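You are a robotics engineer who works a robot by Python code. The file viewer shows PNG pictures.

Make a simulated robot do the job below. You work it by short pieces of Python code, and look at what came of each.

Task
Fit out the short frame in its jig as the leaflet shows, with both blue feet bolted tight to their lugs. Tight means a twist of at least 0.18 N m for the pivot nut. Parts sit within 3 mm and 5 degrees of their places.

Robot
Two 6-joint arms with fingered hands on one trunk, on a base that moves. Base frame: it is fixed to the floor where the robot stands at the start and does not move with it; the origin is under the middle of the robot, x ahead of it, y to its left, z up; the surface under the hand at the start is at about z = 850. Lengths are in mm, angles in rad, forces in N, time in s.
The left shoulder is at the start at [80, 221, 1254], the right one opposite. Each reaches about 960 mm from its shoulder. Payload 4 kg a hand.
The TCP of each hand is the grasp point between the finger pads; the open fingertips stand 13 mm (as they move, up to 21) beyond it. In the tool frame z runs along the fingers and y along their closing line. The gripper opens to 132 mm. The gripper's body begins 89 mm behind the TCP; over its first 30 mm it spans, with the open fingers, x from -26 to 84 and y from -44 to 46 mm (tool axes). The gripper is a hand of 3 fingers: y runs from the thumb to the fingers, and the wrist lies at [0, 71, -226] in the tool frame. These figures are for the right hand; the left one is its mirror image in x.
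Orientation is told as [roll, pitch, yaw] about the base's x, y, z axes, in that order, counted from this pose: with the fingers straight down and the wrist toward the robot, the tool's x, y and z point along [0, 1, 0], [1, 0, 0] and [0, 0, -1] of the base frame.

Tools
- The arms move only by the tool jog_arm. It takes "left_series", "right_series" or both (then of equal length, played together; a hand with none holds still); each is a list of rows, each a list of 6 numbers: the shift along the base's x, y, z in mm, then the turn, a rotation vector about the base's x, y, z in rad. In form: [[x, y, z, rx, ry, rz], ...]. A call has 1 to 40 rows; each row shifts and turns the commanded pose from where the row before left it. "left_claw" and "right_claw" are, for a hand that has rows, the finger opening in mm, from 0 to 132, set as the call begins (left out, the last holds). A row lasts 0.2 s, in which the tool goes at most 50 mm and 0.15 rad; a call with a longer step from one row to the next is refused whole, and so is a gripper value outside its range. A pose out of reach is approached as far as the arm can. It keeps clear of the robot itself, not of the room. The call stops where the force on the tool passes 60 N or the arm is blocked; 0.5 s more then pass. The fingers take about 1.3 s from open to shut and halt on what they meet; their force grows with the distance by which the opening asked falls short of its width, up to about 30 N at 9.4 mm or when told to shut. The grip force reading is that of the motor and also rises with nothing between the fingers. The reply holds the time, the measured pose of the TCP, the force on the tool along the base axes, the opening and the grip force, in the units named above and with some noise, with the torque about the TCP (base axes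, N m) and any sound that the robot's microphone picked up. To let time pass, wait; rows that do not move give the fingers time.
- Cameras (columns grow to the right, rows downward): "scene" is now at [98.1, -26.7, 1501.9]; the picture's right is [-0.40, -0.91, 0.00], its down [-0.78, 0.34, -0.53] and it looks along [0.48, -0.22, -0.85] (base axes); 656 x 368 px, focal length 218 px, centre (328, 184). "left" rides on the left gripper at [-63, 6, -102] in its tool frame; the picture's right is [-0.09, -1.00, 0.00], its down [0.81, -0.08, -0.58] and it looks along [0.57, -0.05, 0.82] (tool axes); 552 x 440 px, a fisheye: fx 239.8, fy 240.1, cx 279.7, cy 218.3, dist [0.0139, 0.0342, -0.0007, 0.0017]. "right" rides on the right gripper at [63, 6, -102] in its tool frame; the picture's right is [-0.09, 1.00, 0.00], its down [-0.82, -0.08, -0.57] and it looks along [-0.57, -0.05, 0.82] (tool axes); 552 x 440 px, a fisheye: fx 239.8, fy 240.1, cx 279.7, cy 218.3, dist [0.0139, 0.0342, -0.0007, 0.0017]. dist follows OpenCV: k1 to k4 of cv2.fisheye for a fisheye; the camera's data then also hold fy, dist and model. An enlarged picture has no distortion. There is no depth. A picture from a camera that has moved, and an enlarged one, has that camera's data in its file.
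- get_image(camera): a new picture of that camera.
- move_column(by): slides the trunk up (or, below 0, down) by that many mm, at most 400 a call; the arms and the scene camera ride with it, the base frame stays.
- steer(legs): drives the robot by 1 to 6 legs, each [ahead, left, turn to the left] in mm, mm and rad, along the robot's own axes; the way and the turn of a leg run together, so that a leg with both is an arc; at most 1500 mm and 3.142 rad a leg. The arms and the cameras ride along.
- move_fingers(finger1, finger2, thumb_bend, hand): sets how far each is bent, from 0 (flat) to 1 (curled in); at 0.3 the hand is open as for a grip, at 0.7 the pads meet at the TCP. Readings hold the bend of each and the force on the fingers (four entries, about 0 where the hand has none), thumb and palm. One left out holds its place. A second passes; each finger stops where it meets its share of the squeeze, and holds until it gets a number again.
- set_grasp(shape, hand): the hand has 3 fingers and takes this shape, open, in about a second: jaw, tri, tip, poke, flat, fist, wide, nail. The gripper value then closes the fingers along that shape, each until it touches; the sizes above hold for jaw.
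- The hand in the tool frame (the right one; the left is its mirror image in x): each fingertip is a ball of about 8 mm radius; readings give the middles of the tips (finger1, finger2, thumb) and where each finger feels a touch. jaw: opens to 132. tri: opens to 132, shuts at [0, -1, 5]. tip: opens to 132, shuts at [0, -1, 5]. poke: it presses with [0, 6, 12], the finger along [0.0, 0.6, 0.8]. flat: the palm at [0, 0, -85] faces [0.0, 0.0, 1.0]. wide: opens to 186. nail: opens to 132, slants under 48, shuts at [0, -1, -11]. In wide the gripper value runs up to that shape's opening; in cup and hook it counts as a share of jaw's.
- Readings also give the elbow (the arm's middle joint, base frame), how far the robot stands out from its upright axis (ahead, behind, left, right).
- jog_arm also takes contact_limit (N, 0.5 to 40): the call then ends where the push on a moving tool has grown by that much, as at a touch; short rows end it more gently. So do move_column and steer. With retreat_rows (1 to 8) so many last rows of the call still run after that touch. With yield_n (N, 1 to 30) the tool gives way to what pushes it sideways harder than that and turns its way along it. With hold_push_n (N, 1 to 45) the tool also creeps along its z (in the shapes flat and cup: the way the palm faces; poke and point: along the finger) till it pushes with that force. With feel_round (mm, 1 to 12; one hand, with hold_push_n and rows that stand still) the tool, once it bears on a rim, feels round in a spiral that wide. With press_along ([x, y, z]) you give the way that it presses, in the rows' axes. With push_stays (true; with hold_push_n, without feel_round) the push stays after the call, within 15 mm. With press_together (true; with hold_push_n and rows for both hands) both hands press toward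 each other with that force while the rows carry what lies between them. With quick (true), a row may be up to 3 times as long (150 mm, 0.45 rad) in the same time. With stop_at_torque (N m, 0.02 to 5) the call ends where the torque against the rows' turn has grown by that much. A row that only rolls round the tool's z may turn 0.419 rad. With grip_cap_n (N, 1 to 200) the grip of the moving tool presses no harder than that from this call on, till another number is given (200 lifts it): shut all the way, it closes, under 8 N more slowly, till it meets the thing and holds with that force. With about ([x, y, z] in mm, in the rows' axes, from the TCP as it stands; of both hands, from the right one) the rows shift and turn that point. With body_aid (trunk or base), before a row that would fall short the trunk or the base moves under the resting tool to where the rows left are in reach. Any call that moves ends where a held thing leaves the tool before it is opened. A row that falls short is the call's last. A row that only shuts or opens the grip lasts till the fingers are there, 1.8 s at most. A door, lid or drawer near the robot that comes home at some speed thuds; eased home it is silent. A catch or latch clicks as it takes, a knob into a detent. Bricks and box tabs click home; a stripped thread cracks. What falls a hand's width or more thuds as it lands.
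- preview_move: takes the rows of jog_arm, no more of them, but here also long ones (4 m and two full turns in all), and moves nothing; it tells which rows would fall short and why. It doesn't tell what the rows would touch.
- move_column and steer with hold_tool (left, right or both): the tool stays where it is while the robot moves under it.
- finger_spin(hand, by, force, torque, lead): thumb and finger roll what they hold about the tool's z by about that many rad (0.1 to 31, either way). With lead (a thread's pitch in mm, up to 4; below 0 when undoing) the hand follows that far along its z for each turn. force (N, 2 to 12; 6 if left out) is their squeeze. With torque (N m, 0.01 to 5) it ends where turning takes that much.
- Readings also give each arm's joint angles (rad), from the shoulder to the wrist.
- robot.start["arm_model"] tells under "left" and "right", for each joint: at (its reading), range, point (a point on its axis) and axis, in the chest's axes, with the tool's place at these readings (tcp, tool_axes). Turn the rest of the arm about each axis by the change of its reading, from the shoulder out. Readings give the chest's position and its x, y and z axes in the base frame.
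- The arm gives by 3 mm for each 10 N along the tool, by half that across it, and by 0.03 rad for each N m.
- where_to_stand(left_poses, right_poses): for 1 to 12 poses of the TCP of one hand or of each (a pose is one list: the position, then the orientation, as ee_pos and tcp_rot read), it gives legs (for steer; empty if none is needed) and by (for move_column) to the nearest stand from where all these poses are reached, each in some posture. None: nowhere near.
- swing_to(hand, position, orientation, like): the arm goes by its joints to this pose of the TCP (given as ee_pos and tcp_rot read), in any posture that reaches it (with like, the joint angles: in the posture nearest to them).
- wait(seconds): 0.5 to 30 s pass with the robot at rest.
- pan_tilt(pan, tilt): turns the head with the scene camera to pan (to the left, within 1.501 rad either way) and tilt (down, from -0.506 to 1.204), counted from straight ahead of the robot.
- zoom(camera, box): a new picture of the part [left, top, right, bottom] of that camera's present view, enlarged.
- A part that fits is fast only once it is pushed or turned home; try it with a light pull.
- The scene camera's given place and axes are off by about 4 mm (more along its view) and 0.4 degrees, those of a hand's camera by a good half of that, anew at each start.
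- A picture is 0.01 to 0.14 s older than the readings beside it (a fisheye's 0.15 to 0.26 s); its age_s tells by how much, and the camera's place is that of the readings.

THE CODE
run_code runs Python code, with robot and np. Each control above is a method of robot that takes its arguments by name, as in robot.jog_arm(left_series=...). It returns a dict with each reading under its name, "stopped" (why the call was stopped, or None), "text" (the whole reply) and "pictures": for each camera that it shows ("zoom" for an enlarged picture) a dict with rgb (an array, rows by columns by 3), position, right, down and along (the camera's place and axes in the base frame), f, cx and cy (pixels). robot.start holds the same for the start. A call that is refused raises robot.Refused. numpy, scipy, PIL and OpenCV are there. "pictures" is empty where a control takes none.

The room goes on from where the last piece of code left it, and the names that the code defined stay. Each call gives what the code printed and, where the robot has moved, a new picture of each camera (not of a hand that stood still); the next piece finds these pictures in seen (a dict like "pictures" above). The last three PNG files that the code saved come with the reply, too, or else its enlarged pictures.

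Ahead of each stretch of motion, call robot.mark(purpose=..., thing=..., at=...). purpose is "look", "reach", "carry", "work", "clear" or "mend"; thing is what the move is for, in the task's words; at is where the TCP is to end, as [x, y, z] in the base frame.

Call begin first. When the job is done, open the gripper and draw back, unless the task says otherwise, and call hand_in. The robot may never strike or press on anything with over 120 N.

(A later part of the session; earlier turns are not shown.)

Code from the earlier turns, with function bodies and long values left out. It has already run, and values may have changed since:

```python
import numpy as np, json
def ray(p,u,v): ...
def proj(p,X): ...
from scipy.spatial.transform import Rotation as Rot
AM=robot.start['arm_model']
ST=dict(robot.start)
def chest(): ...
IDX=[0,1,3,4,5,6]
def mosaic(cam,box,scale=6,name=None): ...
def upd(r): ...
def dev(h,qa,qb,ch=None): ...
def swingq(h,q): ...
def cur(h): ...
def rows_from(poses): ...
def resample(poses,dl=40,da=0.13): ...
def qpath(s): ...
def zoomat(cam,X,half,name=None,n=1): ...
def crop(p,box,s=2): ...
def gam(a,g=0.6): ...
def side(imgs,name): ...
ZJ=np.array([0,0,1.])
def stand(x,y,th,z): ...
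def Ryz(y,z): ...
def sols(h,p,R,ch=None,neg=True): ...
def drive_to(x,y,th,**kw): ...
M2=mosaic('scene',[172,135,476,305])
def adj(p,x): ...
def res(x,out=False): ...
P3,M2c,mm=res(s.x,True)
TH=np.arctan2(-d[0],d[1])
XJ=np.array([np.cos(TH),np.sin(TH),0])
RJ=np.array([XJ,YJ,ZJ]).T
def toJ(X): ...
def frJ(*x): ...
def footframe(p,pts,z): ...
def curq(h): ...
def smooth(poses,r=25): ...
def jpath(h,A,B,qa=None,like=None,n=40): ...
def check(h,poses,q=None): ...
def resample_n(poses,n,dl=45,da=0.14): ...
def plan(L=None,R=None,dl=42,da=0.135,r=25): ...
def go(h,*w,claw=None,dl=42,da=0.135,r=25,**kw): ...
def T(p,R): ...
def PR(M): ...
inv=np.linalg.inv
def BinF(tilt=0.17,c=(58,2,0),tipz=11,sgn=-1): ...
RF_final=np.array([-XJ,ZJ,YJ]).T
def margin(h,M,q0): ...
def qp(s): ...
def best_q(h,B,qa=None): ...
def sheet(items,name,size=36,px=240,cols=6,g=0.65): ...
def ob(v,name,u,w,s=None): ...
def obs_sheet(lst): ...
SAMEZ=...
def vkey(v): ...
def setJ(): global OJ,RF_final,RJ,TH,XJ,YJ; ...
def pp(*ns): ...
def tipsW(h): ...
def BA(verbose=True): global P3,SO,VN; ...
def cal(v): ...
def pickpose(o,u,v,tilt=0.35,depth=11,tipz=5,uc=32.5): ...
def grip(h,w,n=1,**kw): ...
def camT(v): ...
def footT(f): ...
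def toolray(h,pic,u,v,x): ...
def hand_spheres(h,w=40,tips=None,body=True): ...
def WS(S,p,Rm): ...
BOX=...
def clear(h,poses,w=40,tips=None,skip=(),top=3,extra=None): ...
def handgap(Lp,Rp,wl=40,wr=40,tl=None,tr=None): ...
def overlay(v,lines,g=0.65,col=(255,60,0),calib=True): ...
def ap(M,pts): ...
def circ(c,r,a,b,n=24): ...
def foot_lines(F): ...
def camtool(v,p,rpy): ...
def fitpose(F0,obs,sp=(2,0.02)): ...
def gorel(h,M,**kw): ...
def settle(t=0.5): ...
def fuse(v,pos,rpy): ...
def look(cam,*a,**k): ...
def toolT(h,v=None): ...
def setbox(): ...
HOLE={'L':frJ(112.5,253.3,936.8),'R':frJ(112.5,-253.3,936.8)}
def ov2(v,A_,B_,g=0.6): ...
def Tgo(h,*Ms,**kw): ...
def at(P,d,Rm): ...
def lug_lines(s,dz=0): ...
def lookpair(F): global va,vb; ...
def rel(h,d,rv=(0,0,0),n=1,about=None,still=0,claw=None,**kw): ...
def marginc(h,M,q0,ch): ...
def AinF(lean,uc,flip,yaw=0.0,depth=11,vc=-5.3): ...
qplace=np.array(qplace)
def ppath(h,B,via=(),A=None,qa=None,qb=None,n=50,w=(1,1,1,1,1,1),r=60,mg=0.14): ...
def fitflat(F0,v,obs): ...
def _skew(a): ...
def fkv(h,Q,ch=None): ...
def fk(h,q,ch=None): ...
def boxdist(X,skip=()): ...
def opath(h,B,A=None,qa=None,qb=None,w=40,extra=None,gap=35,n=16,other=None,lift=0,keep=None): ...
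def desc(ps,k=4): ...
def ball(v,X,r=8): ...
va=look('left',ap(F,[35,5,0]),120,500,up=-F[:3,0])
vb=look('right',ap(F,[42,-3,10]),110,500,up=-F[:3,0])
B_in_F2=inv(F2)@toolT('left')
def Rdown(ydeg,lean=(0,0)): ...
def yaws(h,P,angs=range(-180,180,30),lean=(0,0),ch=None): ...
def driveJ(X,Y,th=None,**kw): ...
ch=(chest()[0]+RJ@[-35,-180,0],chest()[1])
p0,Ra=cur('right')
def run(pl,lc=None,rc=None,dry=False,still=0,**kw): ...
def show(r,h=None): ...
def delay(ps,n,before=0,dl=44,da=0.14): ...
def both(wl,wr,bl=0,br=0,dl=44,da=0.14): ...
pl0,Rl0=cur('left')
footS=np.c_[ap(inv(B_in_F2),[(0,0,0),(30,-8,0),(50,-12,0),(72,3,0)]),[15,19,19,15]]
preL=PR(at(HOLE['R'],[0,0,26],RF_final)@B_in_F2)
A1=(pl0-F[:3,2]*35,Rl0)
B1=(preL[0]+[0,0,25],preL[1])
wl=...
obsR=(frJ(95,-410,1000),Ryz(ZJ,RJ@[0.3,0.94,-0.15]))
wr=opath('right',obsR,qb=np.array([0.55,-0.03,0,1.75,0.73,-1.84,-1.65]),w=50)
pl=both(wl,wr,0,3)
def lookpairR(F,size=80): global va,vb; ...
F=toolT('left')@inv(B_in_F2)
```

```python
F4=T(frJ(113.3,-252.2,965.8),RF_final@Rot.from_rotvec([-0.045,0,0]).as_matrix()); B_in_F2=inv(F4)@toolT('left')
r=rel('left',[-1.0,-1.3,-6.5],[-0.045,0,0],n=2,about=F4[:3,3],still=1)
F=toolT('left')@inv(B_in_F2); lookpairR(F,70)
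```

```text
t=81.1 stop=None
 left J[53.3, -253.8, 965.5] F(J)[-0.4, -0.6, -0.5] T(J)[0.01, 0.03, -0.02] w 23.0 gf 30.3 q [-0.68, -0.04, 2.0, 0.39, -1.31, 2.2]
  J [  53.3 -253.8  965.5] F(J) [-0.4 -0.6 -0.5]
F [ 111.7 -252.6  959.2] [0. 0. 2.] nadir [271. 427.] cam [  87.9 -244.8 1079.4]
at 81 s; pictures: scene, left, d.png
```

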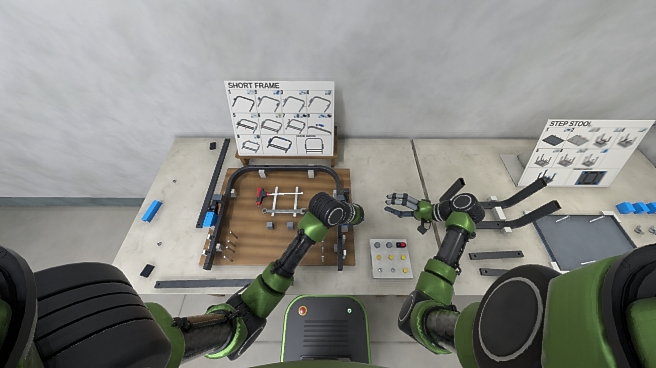

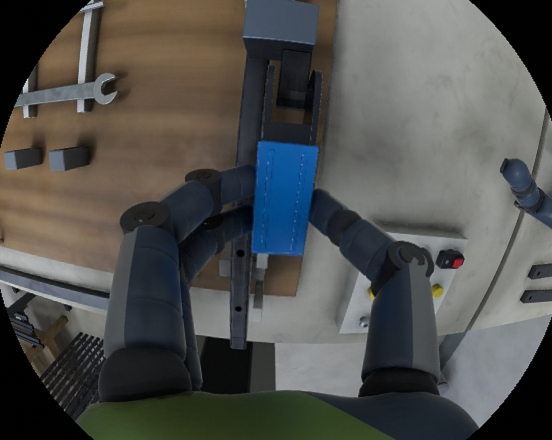

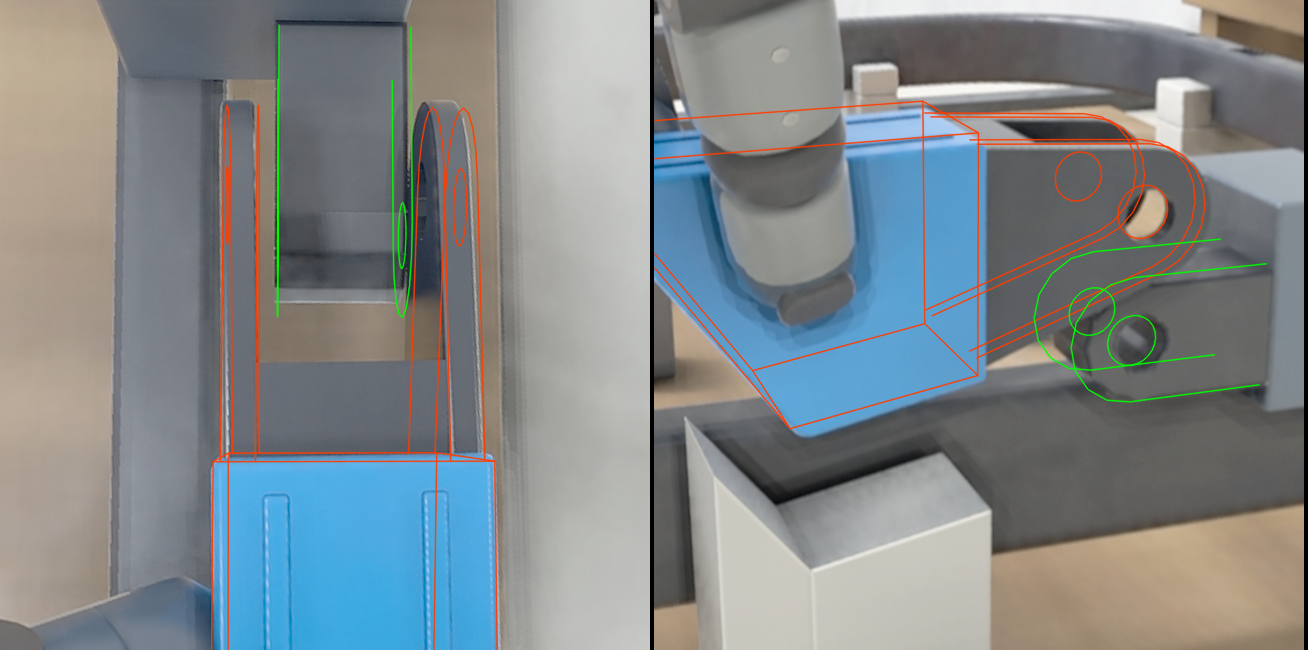

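```python
r=robot.jog_arm(left_series=[np.r_[RJ@[0.5,-0.9,0.0],0,0,0].tolist()]+[[0,0,-3,0,0,0]]*6+[[0]*6],contact_limit=1.5); show(r,'left')
F=toolT('left')@inv(B_in_F2); lookpairR(F,70)
```

```text
t=83.2 stop=None
 left J[53.7, -255.3, 946.8] F(J)[-0.3, 0.3, -0.1] T(J)[0.03, -0.01, 0.0] w 23.0 gf 30.1 q [-0.68, -0.05, 1.96, 0.39, -1.26, 2.18]
F [ 112.2 -254.1  940.5] [-0.  1.  3.] nadir [271. 419.] cam [  88.6 -246.4 1060.7]
at 83 s; pictures: scene, left, d.png
```

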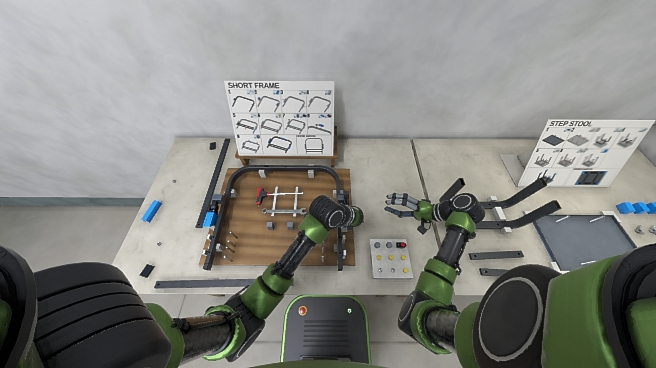

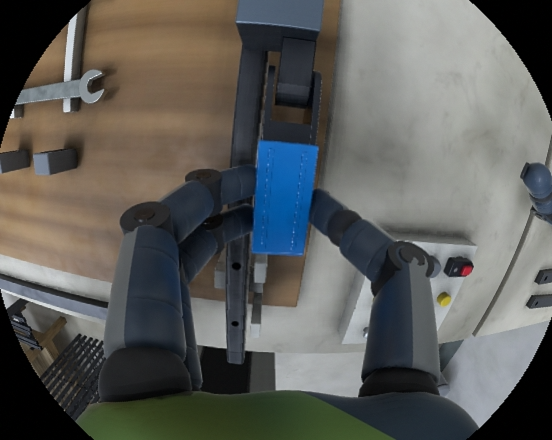

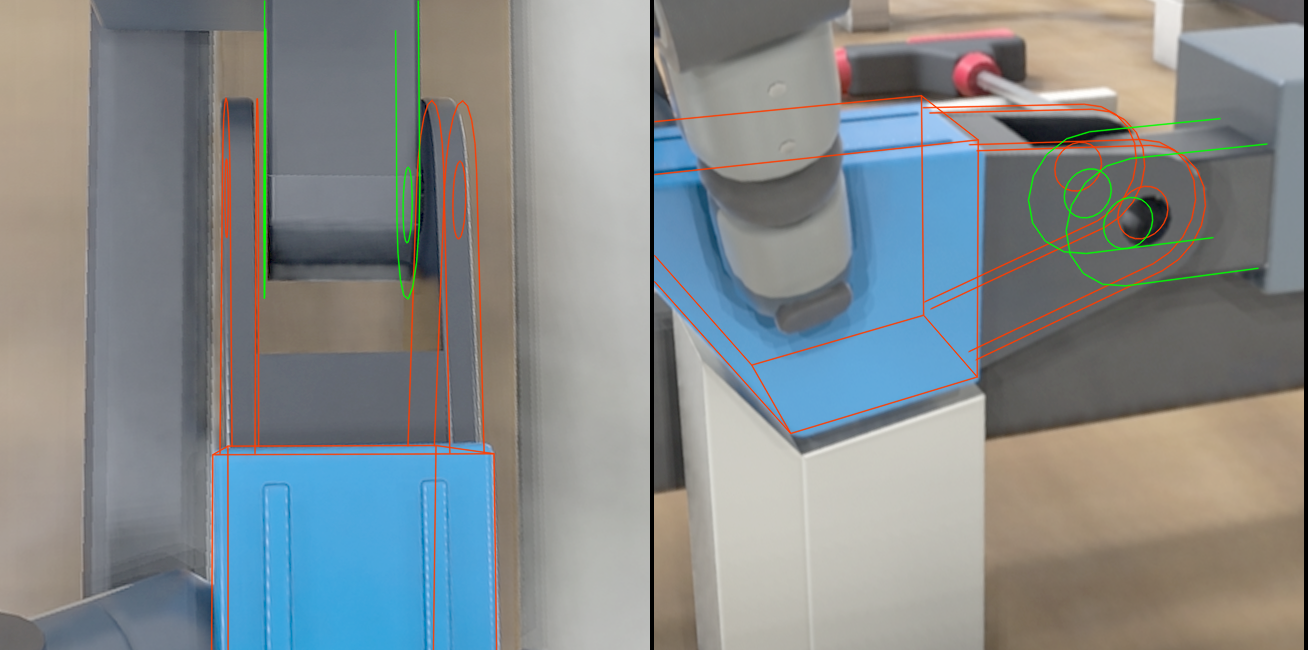

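```python
r=rel('left',[1.0,0,-4.5],n=4,contact_limit=2.5,still=1)
robot.mark(purpose='clear',thing='right blue foot (let go)',at=cur('left')[0].round().tolist())
r=grip('left',40)
vb=look('right',frJ(87,-263,924),90,600,up=ZJ); va=look('left',frJ(98,-253,940),70,600,up=XJ)
side([gam(va['rgb'],0.5),gam(vb['rgb'],0.5)],'d.png')
```

```text
t=84.4 stop=None
 left J[54.1, -254.4, 943.4] F(J)[1.1, -0.1, 2.3] T(J)[-0.0, -0.05, 0.02] w 23.0 gf 30.2 q [-0.68, -0.05, 1.94, 0.39, -1.25, 2.18]
  J [  54.1 -254.4  943.4] F(J) [ 1.1 -0.1  2.3]
t=85.6 stop=None
 left J[54.7, -255.9, 943.7] F(J)[-0.0, 0.2, 0.6] T(J)[-0.01, -0.0, -0.01] w 40.3 gf 0.1 q [-0.68, -0.05, 1.94, 0.39, -1.25, 2.18]
  tips [[-11.3, 28.2, 5.0], [12.0, 28.4, 5.1], [0.5, -28.2, 3.7]] forces [0.0, 0.0, 0.1, 0.0, 0.1, 0.0]
at 86 s; pictures: scene, left, d.png
```

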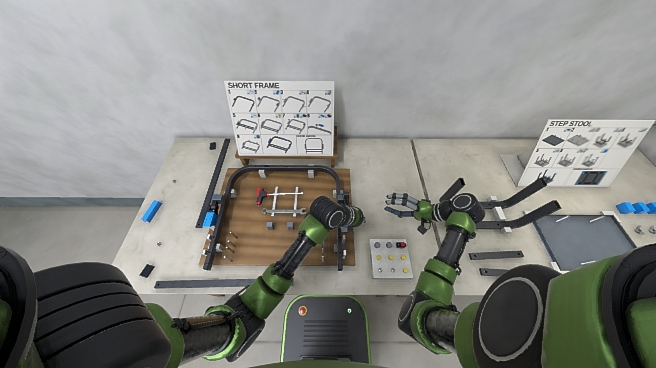

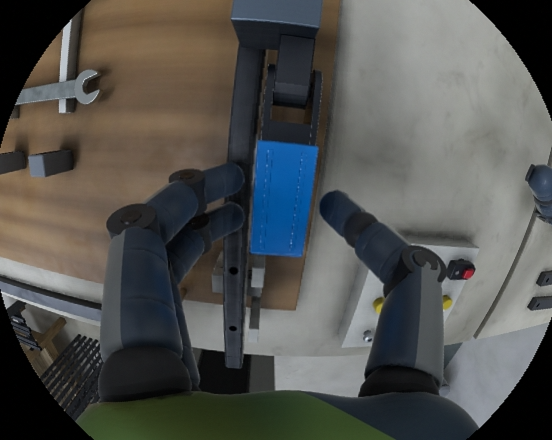

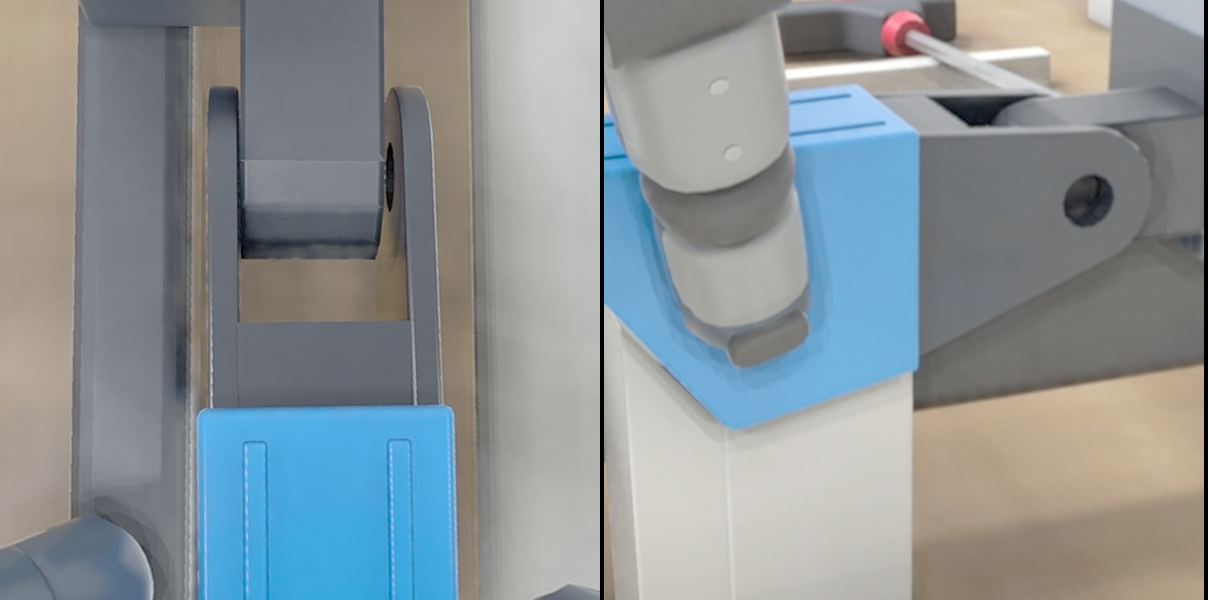

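```python
BOX['footR']=([25,-269,900],[125,-240,953])
ob(vb,'earRo',1088-604,200)
v1=look('left',frJ(-104,-376,880),70,450,up=ZJ); v2=look('left',frJ(-13,-466,880),70,450,up=ZJ)
v3=look('scene',frJ(-60,-420,880),170,600,n=3)
side([gam(v1['rgb']),gam(v2['rgb']),gam(v3['rgb'],0.9)],'d.png')
```

```text
at 86 s; pictures: d.png
```

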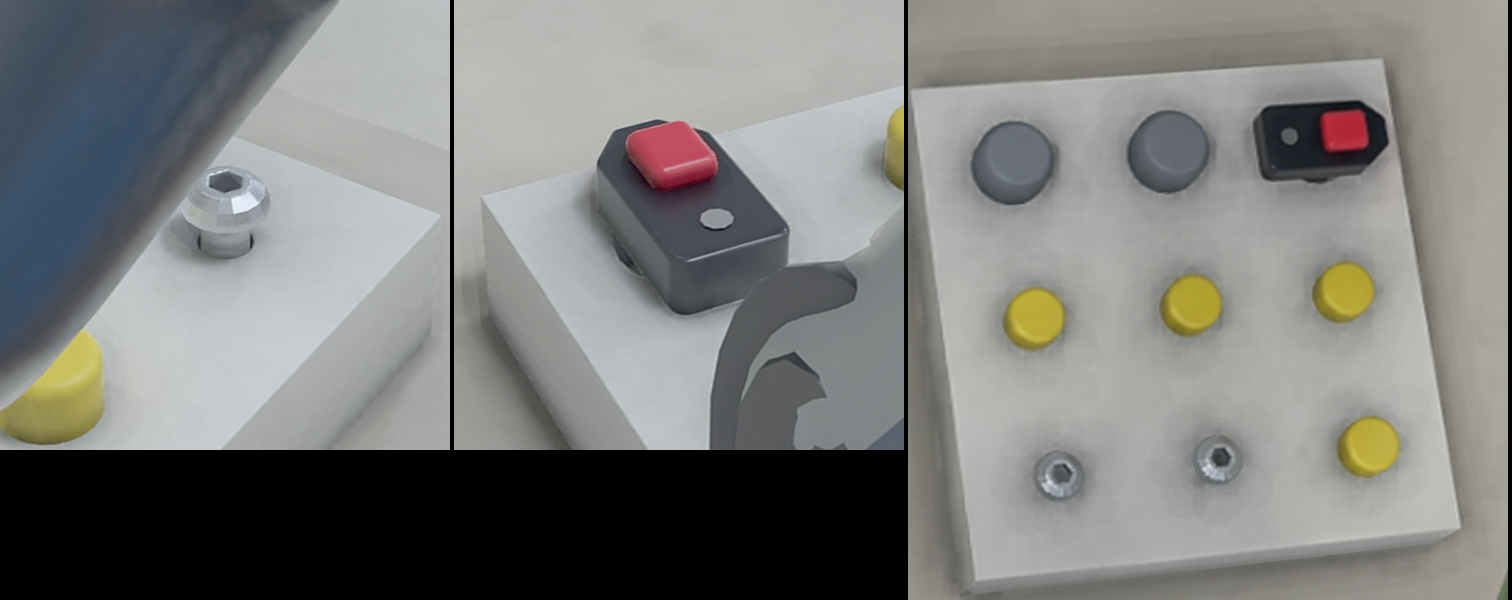

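```python
for n,a_,b_,c_ in[('boltA',(v1,226,181),(1061,472),(1577,865.5)),('plNL',(v1,440,214),(975,581),(1530,916)),('plFR',(v2,28,197),(1383,59),(1707,669)),('dot',(v2,263,218),(1290,136),(1670.5,703.5))]:
    ob(a_[0],n,a_[1],a_[2],2); ob(v3,n,b_[0]-908,b_[1],2); ob(M2,n,*c_,1.5)
for n,b_,c_ in[('boltB',(1221,457),(1656,865.5)),('pin1',(1034,317),(1555,782)),('pin2',(1192,303),(1631,782)),('pin3',(1346,290),(1708,782)),('pin4',(1371,445),(1733,866)),('bump1',(1013,158),(1538,702)),('bump2',(1170,147),(1613,702))]:
    ob(v3,n,b_[0]-908,b_[1],2); ob(M2,n,*c_,1.5)
SAMEZ+=[(('boltA','boltB'),0.2),(('plNL','plFR'),0.3),(('pin1','pin2','pin3','pin4'),0.2),(('bump1','bump2'),0.2)]
BA();setJ();pp('hLf','boltA','boltB','plNL','plFR','dot','pin1','pin2','pin3','pin4','bump1','bump2')
c_=cal(v1); bx=toJ(P3['boltA'])
def onaxis(v,u,w,P,ax):
    o,d=ray(cal(v),u,w); ax=np.array(ax,float); t=np.linalg.lstsq(np.c_[d,-ax],np.array(P)-o,rcond=None)[0]; return np.array(P)+ax*t[1]
print('rim centre z',onaxis(v1,226,204,P3['boltA'],ZJ)[2],'plate hole z',onaxis(v1,226,242,P3['boltA'],ZJ)[2],'head dia',88*np.linalg.norm(P3['boltA']-v1['position'])/v1['f'],'shank',50*np.linalg.norm(P3['boltA']-v1['position'])/v1['f'])
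```

```text
scene [ 4.1 -2.1 12.2] [-5.6  4.  -2.4] +- [1.4 1.5 1. ] [1.6 1.5 1.1]
left [-1.4 -1.1  0.3] [ 2.7 -1.4  0.5] +- [0.5 0.4 0.5] [1.3 1.5 1.2]
right [-1.  -0.5  1.8] [ 1.1  0.4 -2.5] +- [0.5 0.5 0.5] [1.4 1.3 1.1]
stands [[0.1, 0.2, 0.1], [0.0, 0.0, 0.0]] rms 0.73; worst [('cL2', 'left', 3.1), ('RB2', 'scene', 2.7), ('RB2', 'scene', 2.4), ('plNL', 'scene', 2.3), ('cL2', 'left', 2.2)]
TH -8.218629558670159 OJ [ 445.43 -241.49    0.  ]
hLf [-0.0, 230.6, 922.0]; boltA [-104.5, -374.6, 886.4]; boltB [-104.6, -420.0, 886.4]; plNL [-129.5, -349.8, 874.4]; plFR [10.5, -490.4, 874.3]; dot [-14.4, -454.5, 886.1]; pin1 [-60.2, -373.7, 885.4]; pin2 [-60.1, -418.6, 885.4]; pin3 [-60.2, -463.8, 885.4]; pin4 [-105.1, -463.8, 885.4]; bump1 [-16.0, -372.6, 890.9]; bump2 [-16.1, -417.6, 890.9]
rim centre z 881.9418756788484 plate hole z 874.4453187279076 head dia 13.491329256443484 shank 7.665527986615616
at 86 s; pictures: none, as the robot has not moved
```

```python
BOX['plate']=([-130,-491,850],[11,-349,891])
RbA=Rdown(80); pbA=np.r_[P3['boltA'][:2],887.6]
p0,Ra=cur('left'); pre=(pbA+[0,0,50],RbA)
wl=[(p0,Ra),(p0+[0,0,15],Ra)]+opath('left',pre,A=(p0+[0,0,30],Ra),qb=np.array([-1.01,0.08,0,1.65,0.5,-1.3,2.3]),w=40,gap=30)
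pl=plan(L=wl); desc(pl['left'],2); clear('left',pl['left'][1:],40); handgap(pl['left'],[cur('right')]*99,40,50)
robot.mark(purpose='reach',thing='bolt for the left foot',at=pbA.round().tolist())
r=run(pl)
r=show(robot.set_grasp(shape='tri',hand='left'),'left'); print(r['left_fingertips'])
r=go('left',(pbA+[0,0,18],RbA),claw=26,dl=6,still=1); print(r['left_fingertips'])
def bolt_lines(P,ax,L=32):
    """P: centre of the head's underside; ax: toward the tip"""
    ax=np.array(ax,float); a=np.cross(ax,[0.3,0.2,0.5]);a/=np.linalg.norm(a);b=np.cross(ax,a)
    return [circ(P,6.9,a,b),circ(P-ax*5,3.5,a,b),circ(P+ax*L,3.9,a,b),[P-ax*5,P+ax*L]]
v1=look('left',pbA+[0,0,5],70,600,up=XJ)
tw=ap(toolT('left'),ST['left_fingertips'])
side([ov2(v1,bolt_lines(P3['boltA']-[0,0,5.2],-ZJ,7),[ball(v1,X) for X in tw],0.7)],'d.png')
```

```text
[54, -256, 944] z[0.3, -0.0, -1.0] | [31, -271, 1006] z[0.3, -0.0, -1.0] | [-24, -315, 989] z[0.1, -0.0, -1.0] | [-77, -355, 955] z[0.0, -0.0, -1.0]
 clear left [('footR', (14.1, 0, 14)), ('plate', (33.6, 6, 0)), ('wedgeR', (37.9, 0, 14))]
 hand gap 75.2 row 7 [49, 49]
 left: 7 rows, ik err 0.0000, margins [0.81 0.42 0.48 2.43 0.57 0.53], end q [-1.06  0.06  0.    1.83  0.43 -1.33  2.47], elbow zmin 1091
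t=87.6 stop=None
 left J[-104.7, -374.2, 937.5] F(J)[0.0, -0.3, 0.6] T(J)[-0.0, -0.05, -0.02] w 40.6 gf 0.1 q [-1.07, 0.05, 1.84, 0.43, -1.33, 2.48]
  left J [-104.7 -374.2  937.5]  miss(J) [-0.3  0.4 -0.1] rot miss [ 1. -1. -1.]
t=88.5 stop=None
 left J[-104.8, -374.1, 937.9] F(J)[-0.2, -0.5, 0.0] T(J)[0.0, -0.01, -0.03] w 131.7 gf 0.0 q [-1.07, 0.05, 1.84, 0.43, -1.33, 2.48]
[[-12.1, 71.6, 6.3], [11.6, 73.0, 6.3], [0.7, -73.2, 4.8]]
 left: 6 rows, ik err 0.0000, margins [0.81 0.5  0.74 2.42 0.68 0.53], end q [-1.06  0.04  0.    1.75  0.45 -1.25  2.43], elbow zmin 1094
t=90.5 stop=None
 left J[-104.2, -373.6, 905.2] F(J)[-0.3, -0.1, -0.2] T(J)[-0.02, -0.0, 0.01] w 29.4 gf 7.3 q [-1.07, 0.04, 1.76, 0.44, -1.25, 2.43]
  left J [-104.2 -373.6  905.2]  miss(J) [ 0.3  1.  -0.4] rot miss [-0. -1. -2.]
[[-11.7, 20.9, 4.8], [11.4, 21.3, 4.3], [0.4, -20.1, 3.4]]
at 91 s; pictures: scene, left, d.png
```

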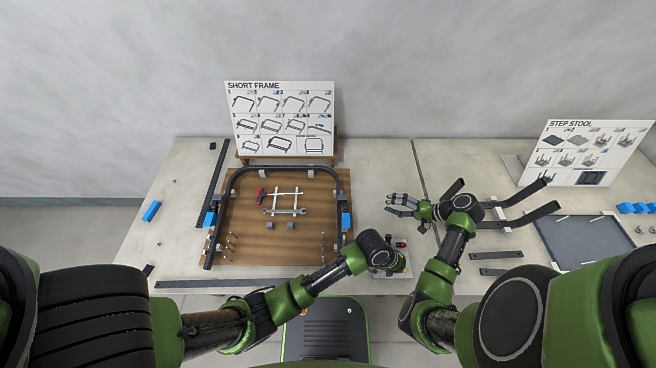

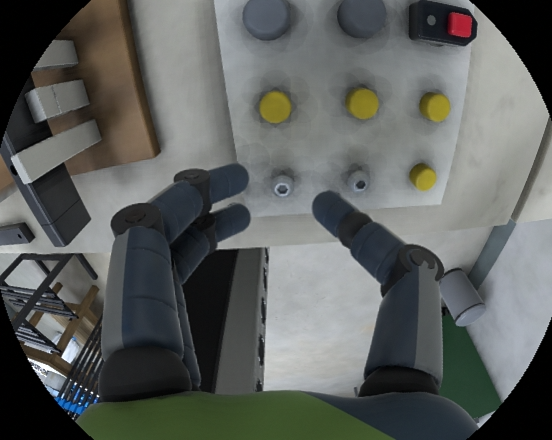

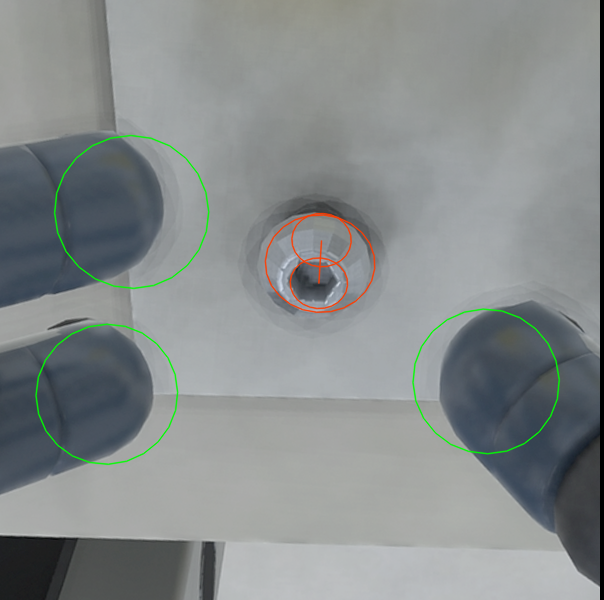

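```python
ob(v1,'boltA',314,281,2)
sheet([('left',k,P3[k]) for k in('boltB','pin1','pin2','pin3','pin4','bump1','bump2','dot')],'e.png',size=28,px=180,cols=8,g=0.8)
def touch(h,d,lim=2,n=None,claw=None,**kw):
    n=n or max(1,int(np.ceil(np.linalg.norm(d)/2.5)))
    return rel(h,d,n=n,contact_limit=lim,claw=claw,**kw)
tg=np.r_[P3['boltA'][:2],0]+RJ@[0.2,0.5,0]-RbA[:,1]*2.8
d=tg-toolT('left')[:3,3]; d[2]=-13; print(RJ.T@d)
r=rel('left',RJ.T@d,n=2)
r=touch('left',[0,0,-8],1.5,n=6); print(r['left_fingertips'],r['left_finger forces'])
v1=look('left',P3['boltA'],60,500,up=XJ)
tw=ap(toolT('left'),ST['left_fingertips']); print(np.array([toJ(t_) for t_ in tw]))
side([ov2(v1,bolt_lines(P3['boltA']-[0,0,5.2],-ZJ,7),[ball(v1,X) for X in tw],0.7)],'d.png')
```

```text
[ -0.54  -3.02 -13.  ]
t=91.4 stop=None
 left J[-105.3, -376.5, 892.6] F(J)[0.1, -0.1, 0.4] T(J)[0.02, -0.01, -0.04] w 26.0 gf 0.1 q [-1.07, 0.04, 1.72, 0.44, -1.21, 2.42]
  J [-105.3 -376.5  892.6] F(J) [ 0.1 -0.1  0.4]
t=92.7 stop=stopped in row 4 (left hand): the force on the tool changed by as much as was asked; the commanded pose now lies on the row's line, as far along as the tool got
 left J[-105.0, -378.6, 889.2] F(J)[-1.4, -0.5, 0.5] T(J)[0.03, -0.01, 0.0] w 26.0 gf 0.1 q [-1.07, 0.04, 1.71, 0.44, -1.2, 2.42]
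  >> stopped in row 4 (left hand): the force on the tool changed by as much as was asked; the commanded pose now lies on the row's line, as far along as the tool got
  J [-105.  -378.6  889.2] F(J) [-1.4 -0.5  0.5]
[[-11.9, 21.3, 4.5], [12.2, 20.8, 5.3], [-0.5, -22.2, 3.9]] [0.1, 0.1, 0.1, 0.0, 0.0, 0.0]
[[ -89.45 -360.05  884.91]
 [-113.27 -356.31  884.09]
 [-108.31 -400.87  885.53]]
at 93 s; pictures: scene, left, e.png, d.png
```

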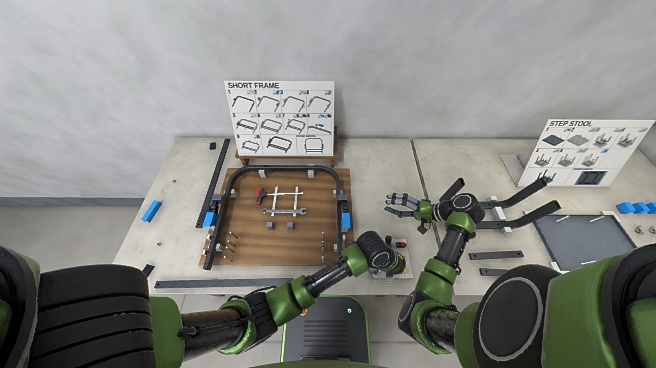

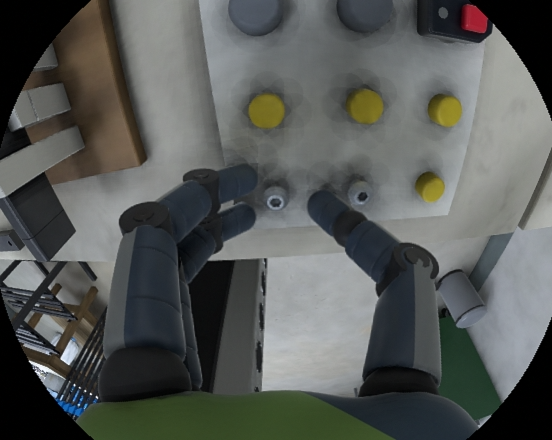

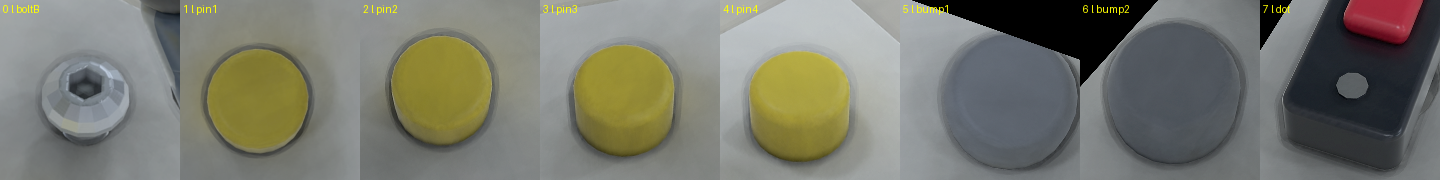

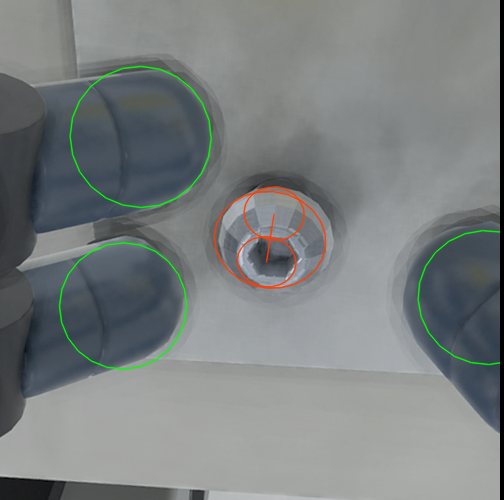

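```python
obs_sheet([(0,None,87,80),(1,None,258,98),(2,None,441,82),(3,None,624,85),(4,None,800,85),(7,None,1352,85)])
r=touch('left',[0,1.0,-4],3,n=4,still=3); print(r['left_finger forces'])
print(np.array([toJ(t_) for t_ in ap(toolT('left'),ST['left_fingertips'])]))
```

```text
t=93.9 stop=stopped in row 4 (left hand): the force on the tool changed by as much as was asked; the commanded pose now lies on the row's line, as far along as the tool got
 left J[-104.8, -378.5, 889.0] F(J)[0.1, -0.1, 0.1] T(J)[0.0, 0.0, 0.03] w 25.9 gf 0.0 q [-1.07, 0.04, 1.71, 0.44, -1.2, 2.42]
  >> stopped in row 4 (left hand): the force on the tool changed by as much as was asked; the commanded pose now lies on the row's line, as far along as the tool got
  J [-104.8 -378.5  889. ] F(J) [ 0.1 -0.1  0.1]
[0.0, 0.0, 0.0, 0.0, 0.0, 0.1]
[[ -89.25 -359.91  884.65]
 [-113.06 -356.18  883.86]
 [-108.1  -400.74  885.28]]
at 94 s; pictures: scene
```

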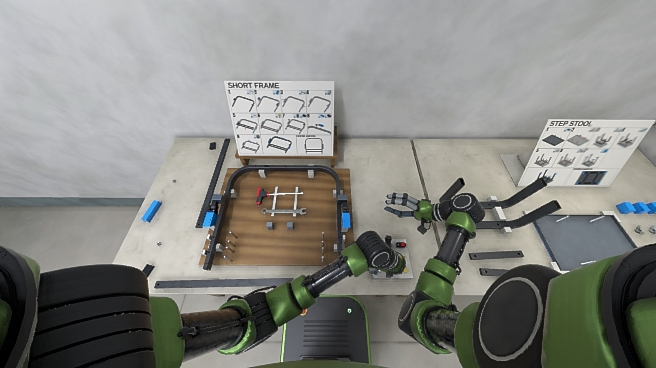

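```python
r=grip('left',0,grip_cap_n=10,hold_push_n=2)
v1=look('left',P3['boltA'],50,500,up=XJ)
tw=ap(toolT('left'),ST['left_fingertips']); print(np.array([toJ(t_) for t_ in tw]))
side([ov2(v1,bolt_lines(P3['boltA']-[0,0,5.2],-ZJ,7),[ball(v1,X) for X in tw],0.7)],'d.png')
```

```text
t=95.6 stop=None
 left J[-104.0, -376.3, 890.7] F(J)[0.7, -1.0, 2.0] T(J)[-0.03, -0.0, 0.02] w 2.5 gf 9.8 q [-1.07, 0.04, 1.71, 0.45, -1.2, 2.42]
  tips [[-11.8, 8.2, 5.7], [11.6, 8.0, 4.9], [-0.2, -10.3, 3.6]] forces [2.1, 2.5, 0.0, 0.0, 5.1, 0.1]
[[ -91.03 -370.72  884.73]
 [-114.1  -366.77  885.52]
 [-105.73 -386.87  886.86]]
at 96 s; pictures: scene, left, d.png
```

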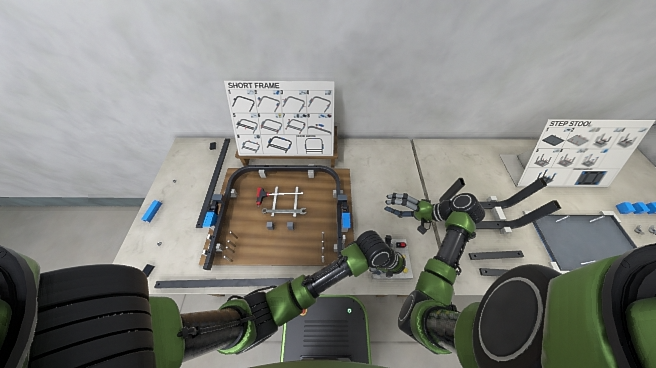

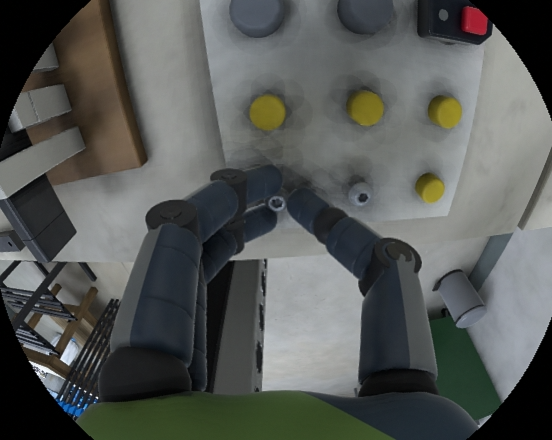

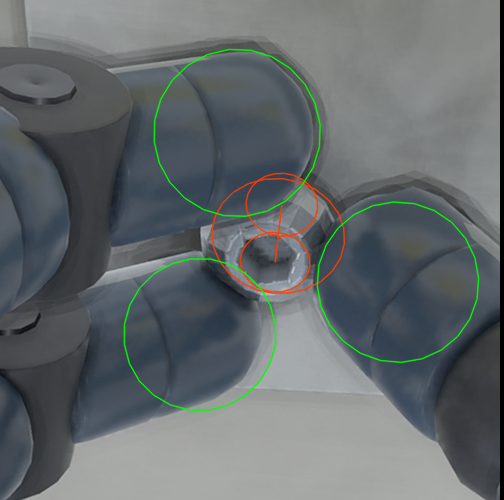

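```python
robot.mark(purpose='mend',thing='bolt for the left foot (grip anew with the nails)',at=pbA.round().tolist())
r=rel('left',[0,0,24],n=3,claw=26)
r=show(robot.set_grasp(shape='nail',hand='left'),'left'); print(r['left_fingertips'])
r=rel('left',[0,0,0],n=1,claw=24); print(r['left_fingertips'])
r=settle(); print(r['left_fingertips'],r['left_width'])
v1=look('left',toolT('left')[:3,3],110,700,up=XJ); v2=look('scene',toolT('left')[:3,3],200,500)
tw=ap(toolT('left'),ST['left_fingertips']); print(np.array([toJ(t_) for t_ in tw]))
side([ov2(v1,bolt_lines(P3['boltA']-[0,0,5.2],-ZJ,7),[ball(v1,X) for X in tw],0.7),v2['rgb']],'d.png')
```

```text
t=96.7 stop=None
 left J[-104.9, -377.5, 911.9] F(J)[0.2, 0.0, 0.1] T(J)[-0.01, -0.03, 0.05] w 26.8 gf 0.0 q [-1.07, 0.04, 1.77, 0.44, -1.26, 2.44]
  J [-104.9 -377.5  911.9] F(J) [0.2 0.  0.1]
t=97.6 stop=None
 left J[-105.0, -377.4, 912.4] F(J)[-0.0, -0.6, 0.9] T(J)[0.04, -0.01, -0.01] w 130.9 gf 0.0 q [-1.07, 0.04, 1.77, 0.44, -1.26, 2.45]
[[-12.7, 73.4, 6.9], [11.9, 71.6, 6.0], [-0.2, -73.4, 4.8]]
t=100.3 stop=None
 left J[-105.0, -377.4, 912.4] F(J)[0.8, 0.9, -0.2] T(J)[-0.0, 0.02, 0.01] w 23.6 gf 0.0 q [-1.07, 0.04, 1.77, 0.44, -1.26, 2.45]
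  J [-105.  -377.4  912.4] F(J) [ 0.8  0.9 -0.2]
[[-11.7, 20.1, -11.1], [12.2, 19.9, -11.1], [-0.1, -20.0, -12.3]]
[[-12.5, 19.9, -9.5], [12.2, 19.9, -11.1], [0.1, -21.3, -11.6]] 23.1
[[ -88.91 -359.85  921.9 ]
 [-113.22 -355.5   923.49]
 [-108.56 -398.19  923.99]]
at 101 s; pictures: scene, left, d.png
```

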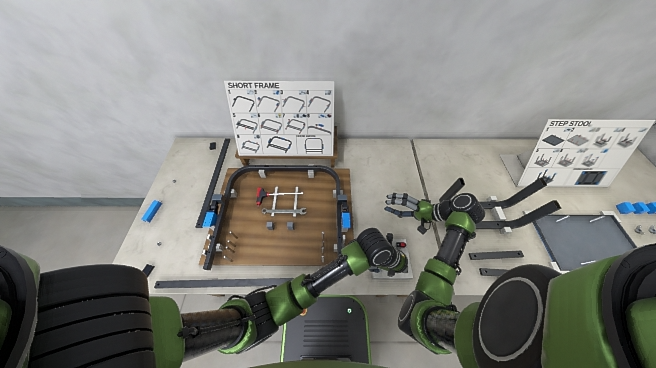

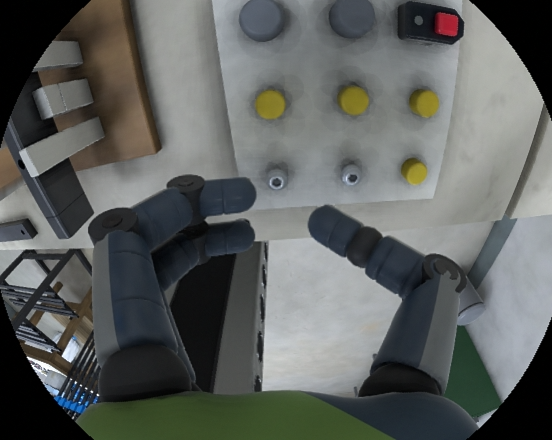

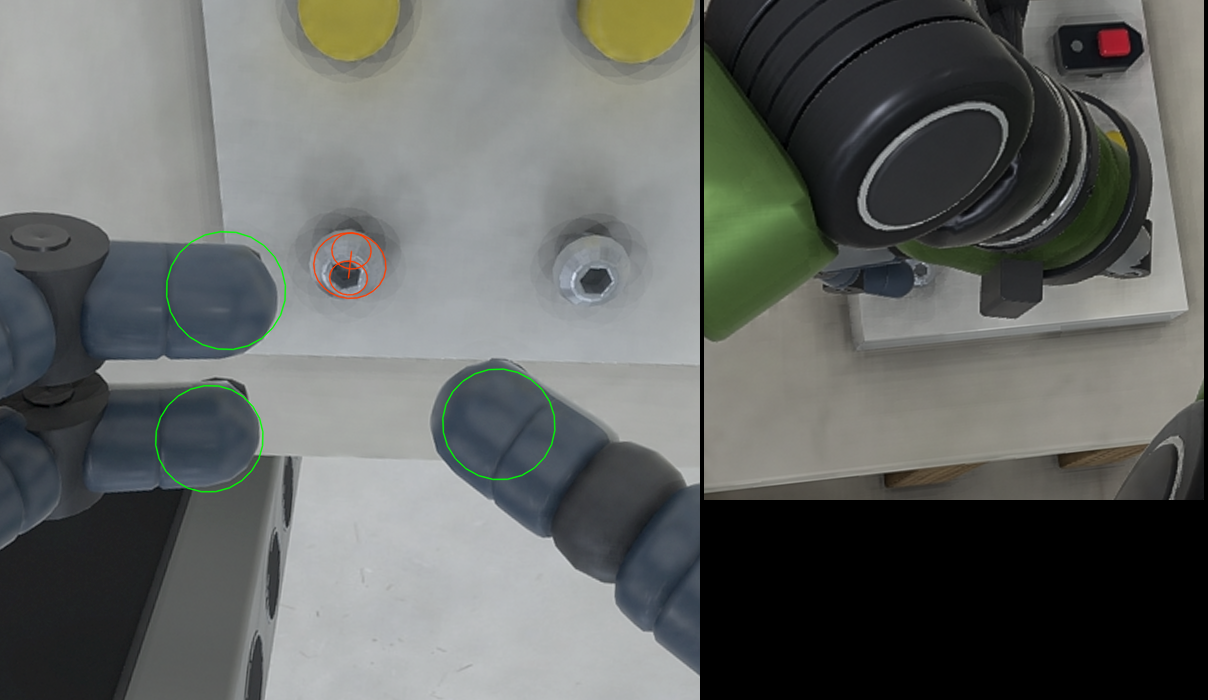

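```python
ob(v1,'boltA',345,276,2); ob(v1,'boltB',595,281,2); BA(False); setJ(); pp('boltA','boltB','pin1','pin2','pin3','pin4')
RbA=Rdown(55); tg=np.r_[P3['boltA'][:2],0]-RbA[:,1]*2.8
r=Tgo('left',T(tg+[0,0,895],RbA),T(tg+[0,0,877],RbA),dl=9,da=0.13,r=3)
r=touch('left',[0,0,-9],3,n=6,still=2)
v1=look('left',P3['boltA'],60,500,up=XJ)
tw=ap(toolT('left'),ST['left_fingertips']); print(np.array([toJ(t_) for t_ in tw]),ap(inv(toolT('left')),P3['boltA']))
side([ov2(v1,bolt_lines(P3['boltA']-[0,0,5.2],-ZJ,7),[ball(v1,X) for X in tw],0.7)],'d.png')
```

```text
TH -8.198476191506781 OJ [ 445.82 -241.51    0.  ]
boltA [-104.4, -374.3, 887.0]; boltB [-104.8, -419.2, 887.0]; pin1 [-59.3, -374.1, 883.6]; pin2 [-59.3, -419.2, 883.7]; pin3 [-59.4, -464.2, 883.7]; pin4 [-104.8, -464.6, 883.7]
 left: 6 rows, ik err 0.0000, margins [0.8  0.5  0.8  2.22 0.56 0.56], end q [-1.02  0.1   0.    1.6   0.64 -1.41  1.97], elbow zmin 1094
t=102.6 stop=None
 left J[-105.7, -377.5, 877.2] F(J)[-0.4, 0.1, 0.3] T(J)[-0.02, -0.01, -0.05] w 23.1 gf 0.0 q [-1.03, 0.1, 1.6, 0.63, -1.41, 1.98]
  left J [-105.7 -377.5  877.2]  miss(J) [ 0.6 -0.8  0.2] rot miss [3. 0. 3.]
t=104.2 stop=stopped in row 5 (left hand): the force on the tool changed by as much as was asked; the commanded pose now lies on the row's line, as far along as the tool got
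 left J[-106.0, -376.8, 873.8] F(J)[0.3, 0.7, 0.2] T(J)[-0.02, 0.01, 0.0] w 24.4 gf 0.0 q [-1.03, 0.1, 1.59, 0.64, -1.4, 1.97]
  >> stopped in row 5 (left hand): the force on the tool changed by as much as was asked; the commanded pose now lies on the row's line, as far along as the tool got
  J [-106.  -376.8  873.8] F(J) [0.3 0.7 0.2]
[[ -84.13 -368.05  883.47]
 [-104.44 -354.52  883.5 ]
 [-118.01 -394.67  885.48]] [  0.53   3.21 -13.04]
at 104 s; pictures: scene, left, d.png
```

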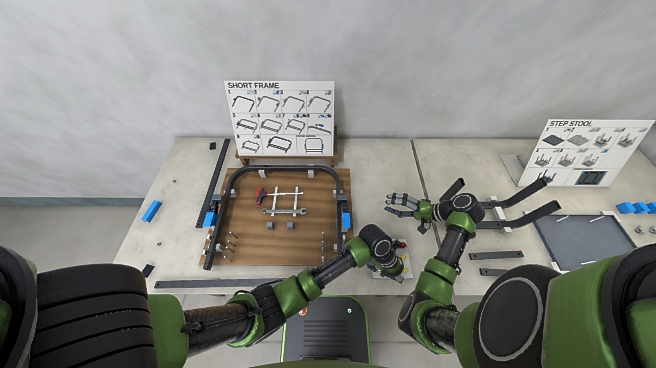

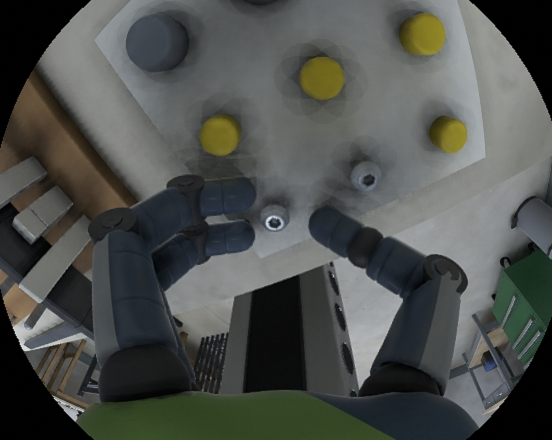

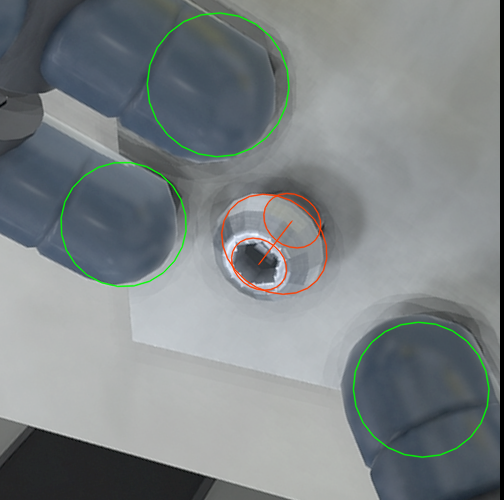

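```python
robot.mark(purpose='reach',thing='bolt for the left foot',at=cur('left')[0].round().tolist())
r=rel('left',[0,0,-1.2])
r=grip('left',0,grip_cap_n=6,hold_push_n=5)
v1=look('left',P3['boltA'],50,500,up=XJ)
tw=ap(toolT('left'),ST['left_fingertips']); print(np.array([toJ(t_) for t_ in tw]),ap(inv(toolT('left')),P3['boltA']))
side([ov2(v1,bolt_lines(P3['boltA']-[0,0,5.2],-ZJ,7),[ball(v1,X) for X in tw],0.7)],'d.png')
```

```text
t=104.5 stop=None
 left J[-106.2, -376.9, 873.5] F(J)[0.2, 0.6, 1.1] T(J)[0.03, 0.03, 0.02] w 24.5 gf 0.1 q [-1.03, 0.1, 1.59, 0.64, -1.4, 1.97]
  J [-106.2 -376.9  873.5] F(J) [0.2 0.6 1.1]
t=106.1 stop=None
 left J[-107.0, -377.0, 872.4] F(J)[0.4, -0.9, 1.4] T(J)[-0.04, -0.02, 0.04] w 3.3 gf 3.8 q [-1.03, 0.1, 1.59, 0.64, -1.4, 1.97]
  tips [[-11.9, 8.7, -11.2], [12.0, 9.3, -11.9], [-0.1, -10.0, -12.6]] forces [2.8, 1.8, 0.0, 0.1, 4.5, 0.0]
[[ -91.87 -376.98  883.44]
 [-111.14 -362.84  884.15]
 [-112.23 -385.6   884.8 ]] [ -0.12   3.76 -14.75]
at 106 s; pictures: scene, left, d.png
```

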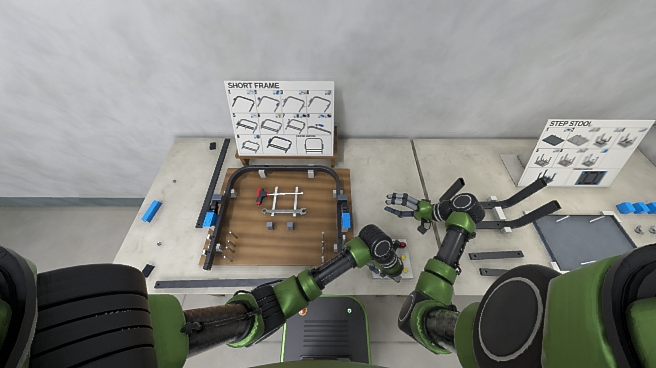

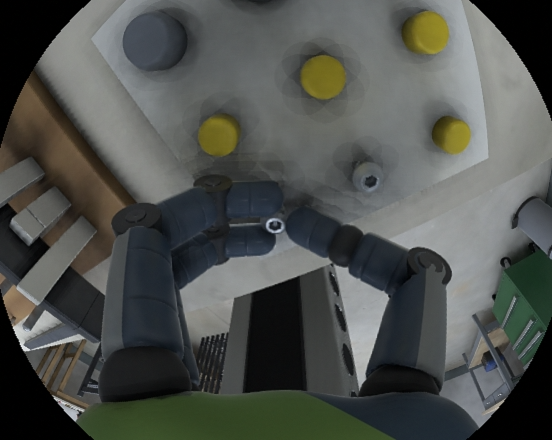

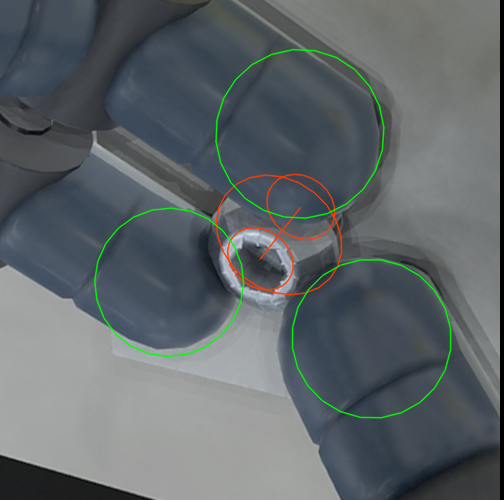

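```python
robot.mark(purpose='carry',thing='bolt for the left foot',at=(cur('left')[0]+[0,0,48]).round().tolist())
r=rel('left',[0,0,48],n=6,still=1); print(r['left_fingertips'],r['left_finger forces'])
M=toolT('left'); v1=look('left',ap(M,[0,2,0]),60,500,up=-M[:3,0]); v2=look('scene',ap(M,[0,2,5]),70,400,n=3)
side([gam(v1['rgb'],0.6),gam(v2['rgb'],0.6)],'d.png')
```

```text
t=108.1 stop=stopped in row 7 (left hand): the held thing left the tool; the commanded pose is now the measured one
 left J[-106.2, -376.1, 918.0] F(J)[-0.5, -0.2, 0.0] T(J)[0.01, 0.04, 0.0] w 0.1 gf 5.4 q [-1.03, 0.11, 1.71, 0.63, -1.51, 2.05]
  >> stopped in row 7 (left hand): the held thing left the tool; the commanded pose is now the measured one
  J [-106.2 -376.1  918. ] F(J) [-0.5 -0.2  0. ]
[[-12.8, 4.2, -10.6], [11.5, 5.2, -11.3], [0.5, -7.7, -12.0]] [0.0, 0.0, 0.0, 0.1, 0.0, 0.0]
at 108 s; pictures: scene, left, d.png
```

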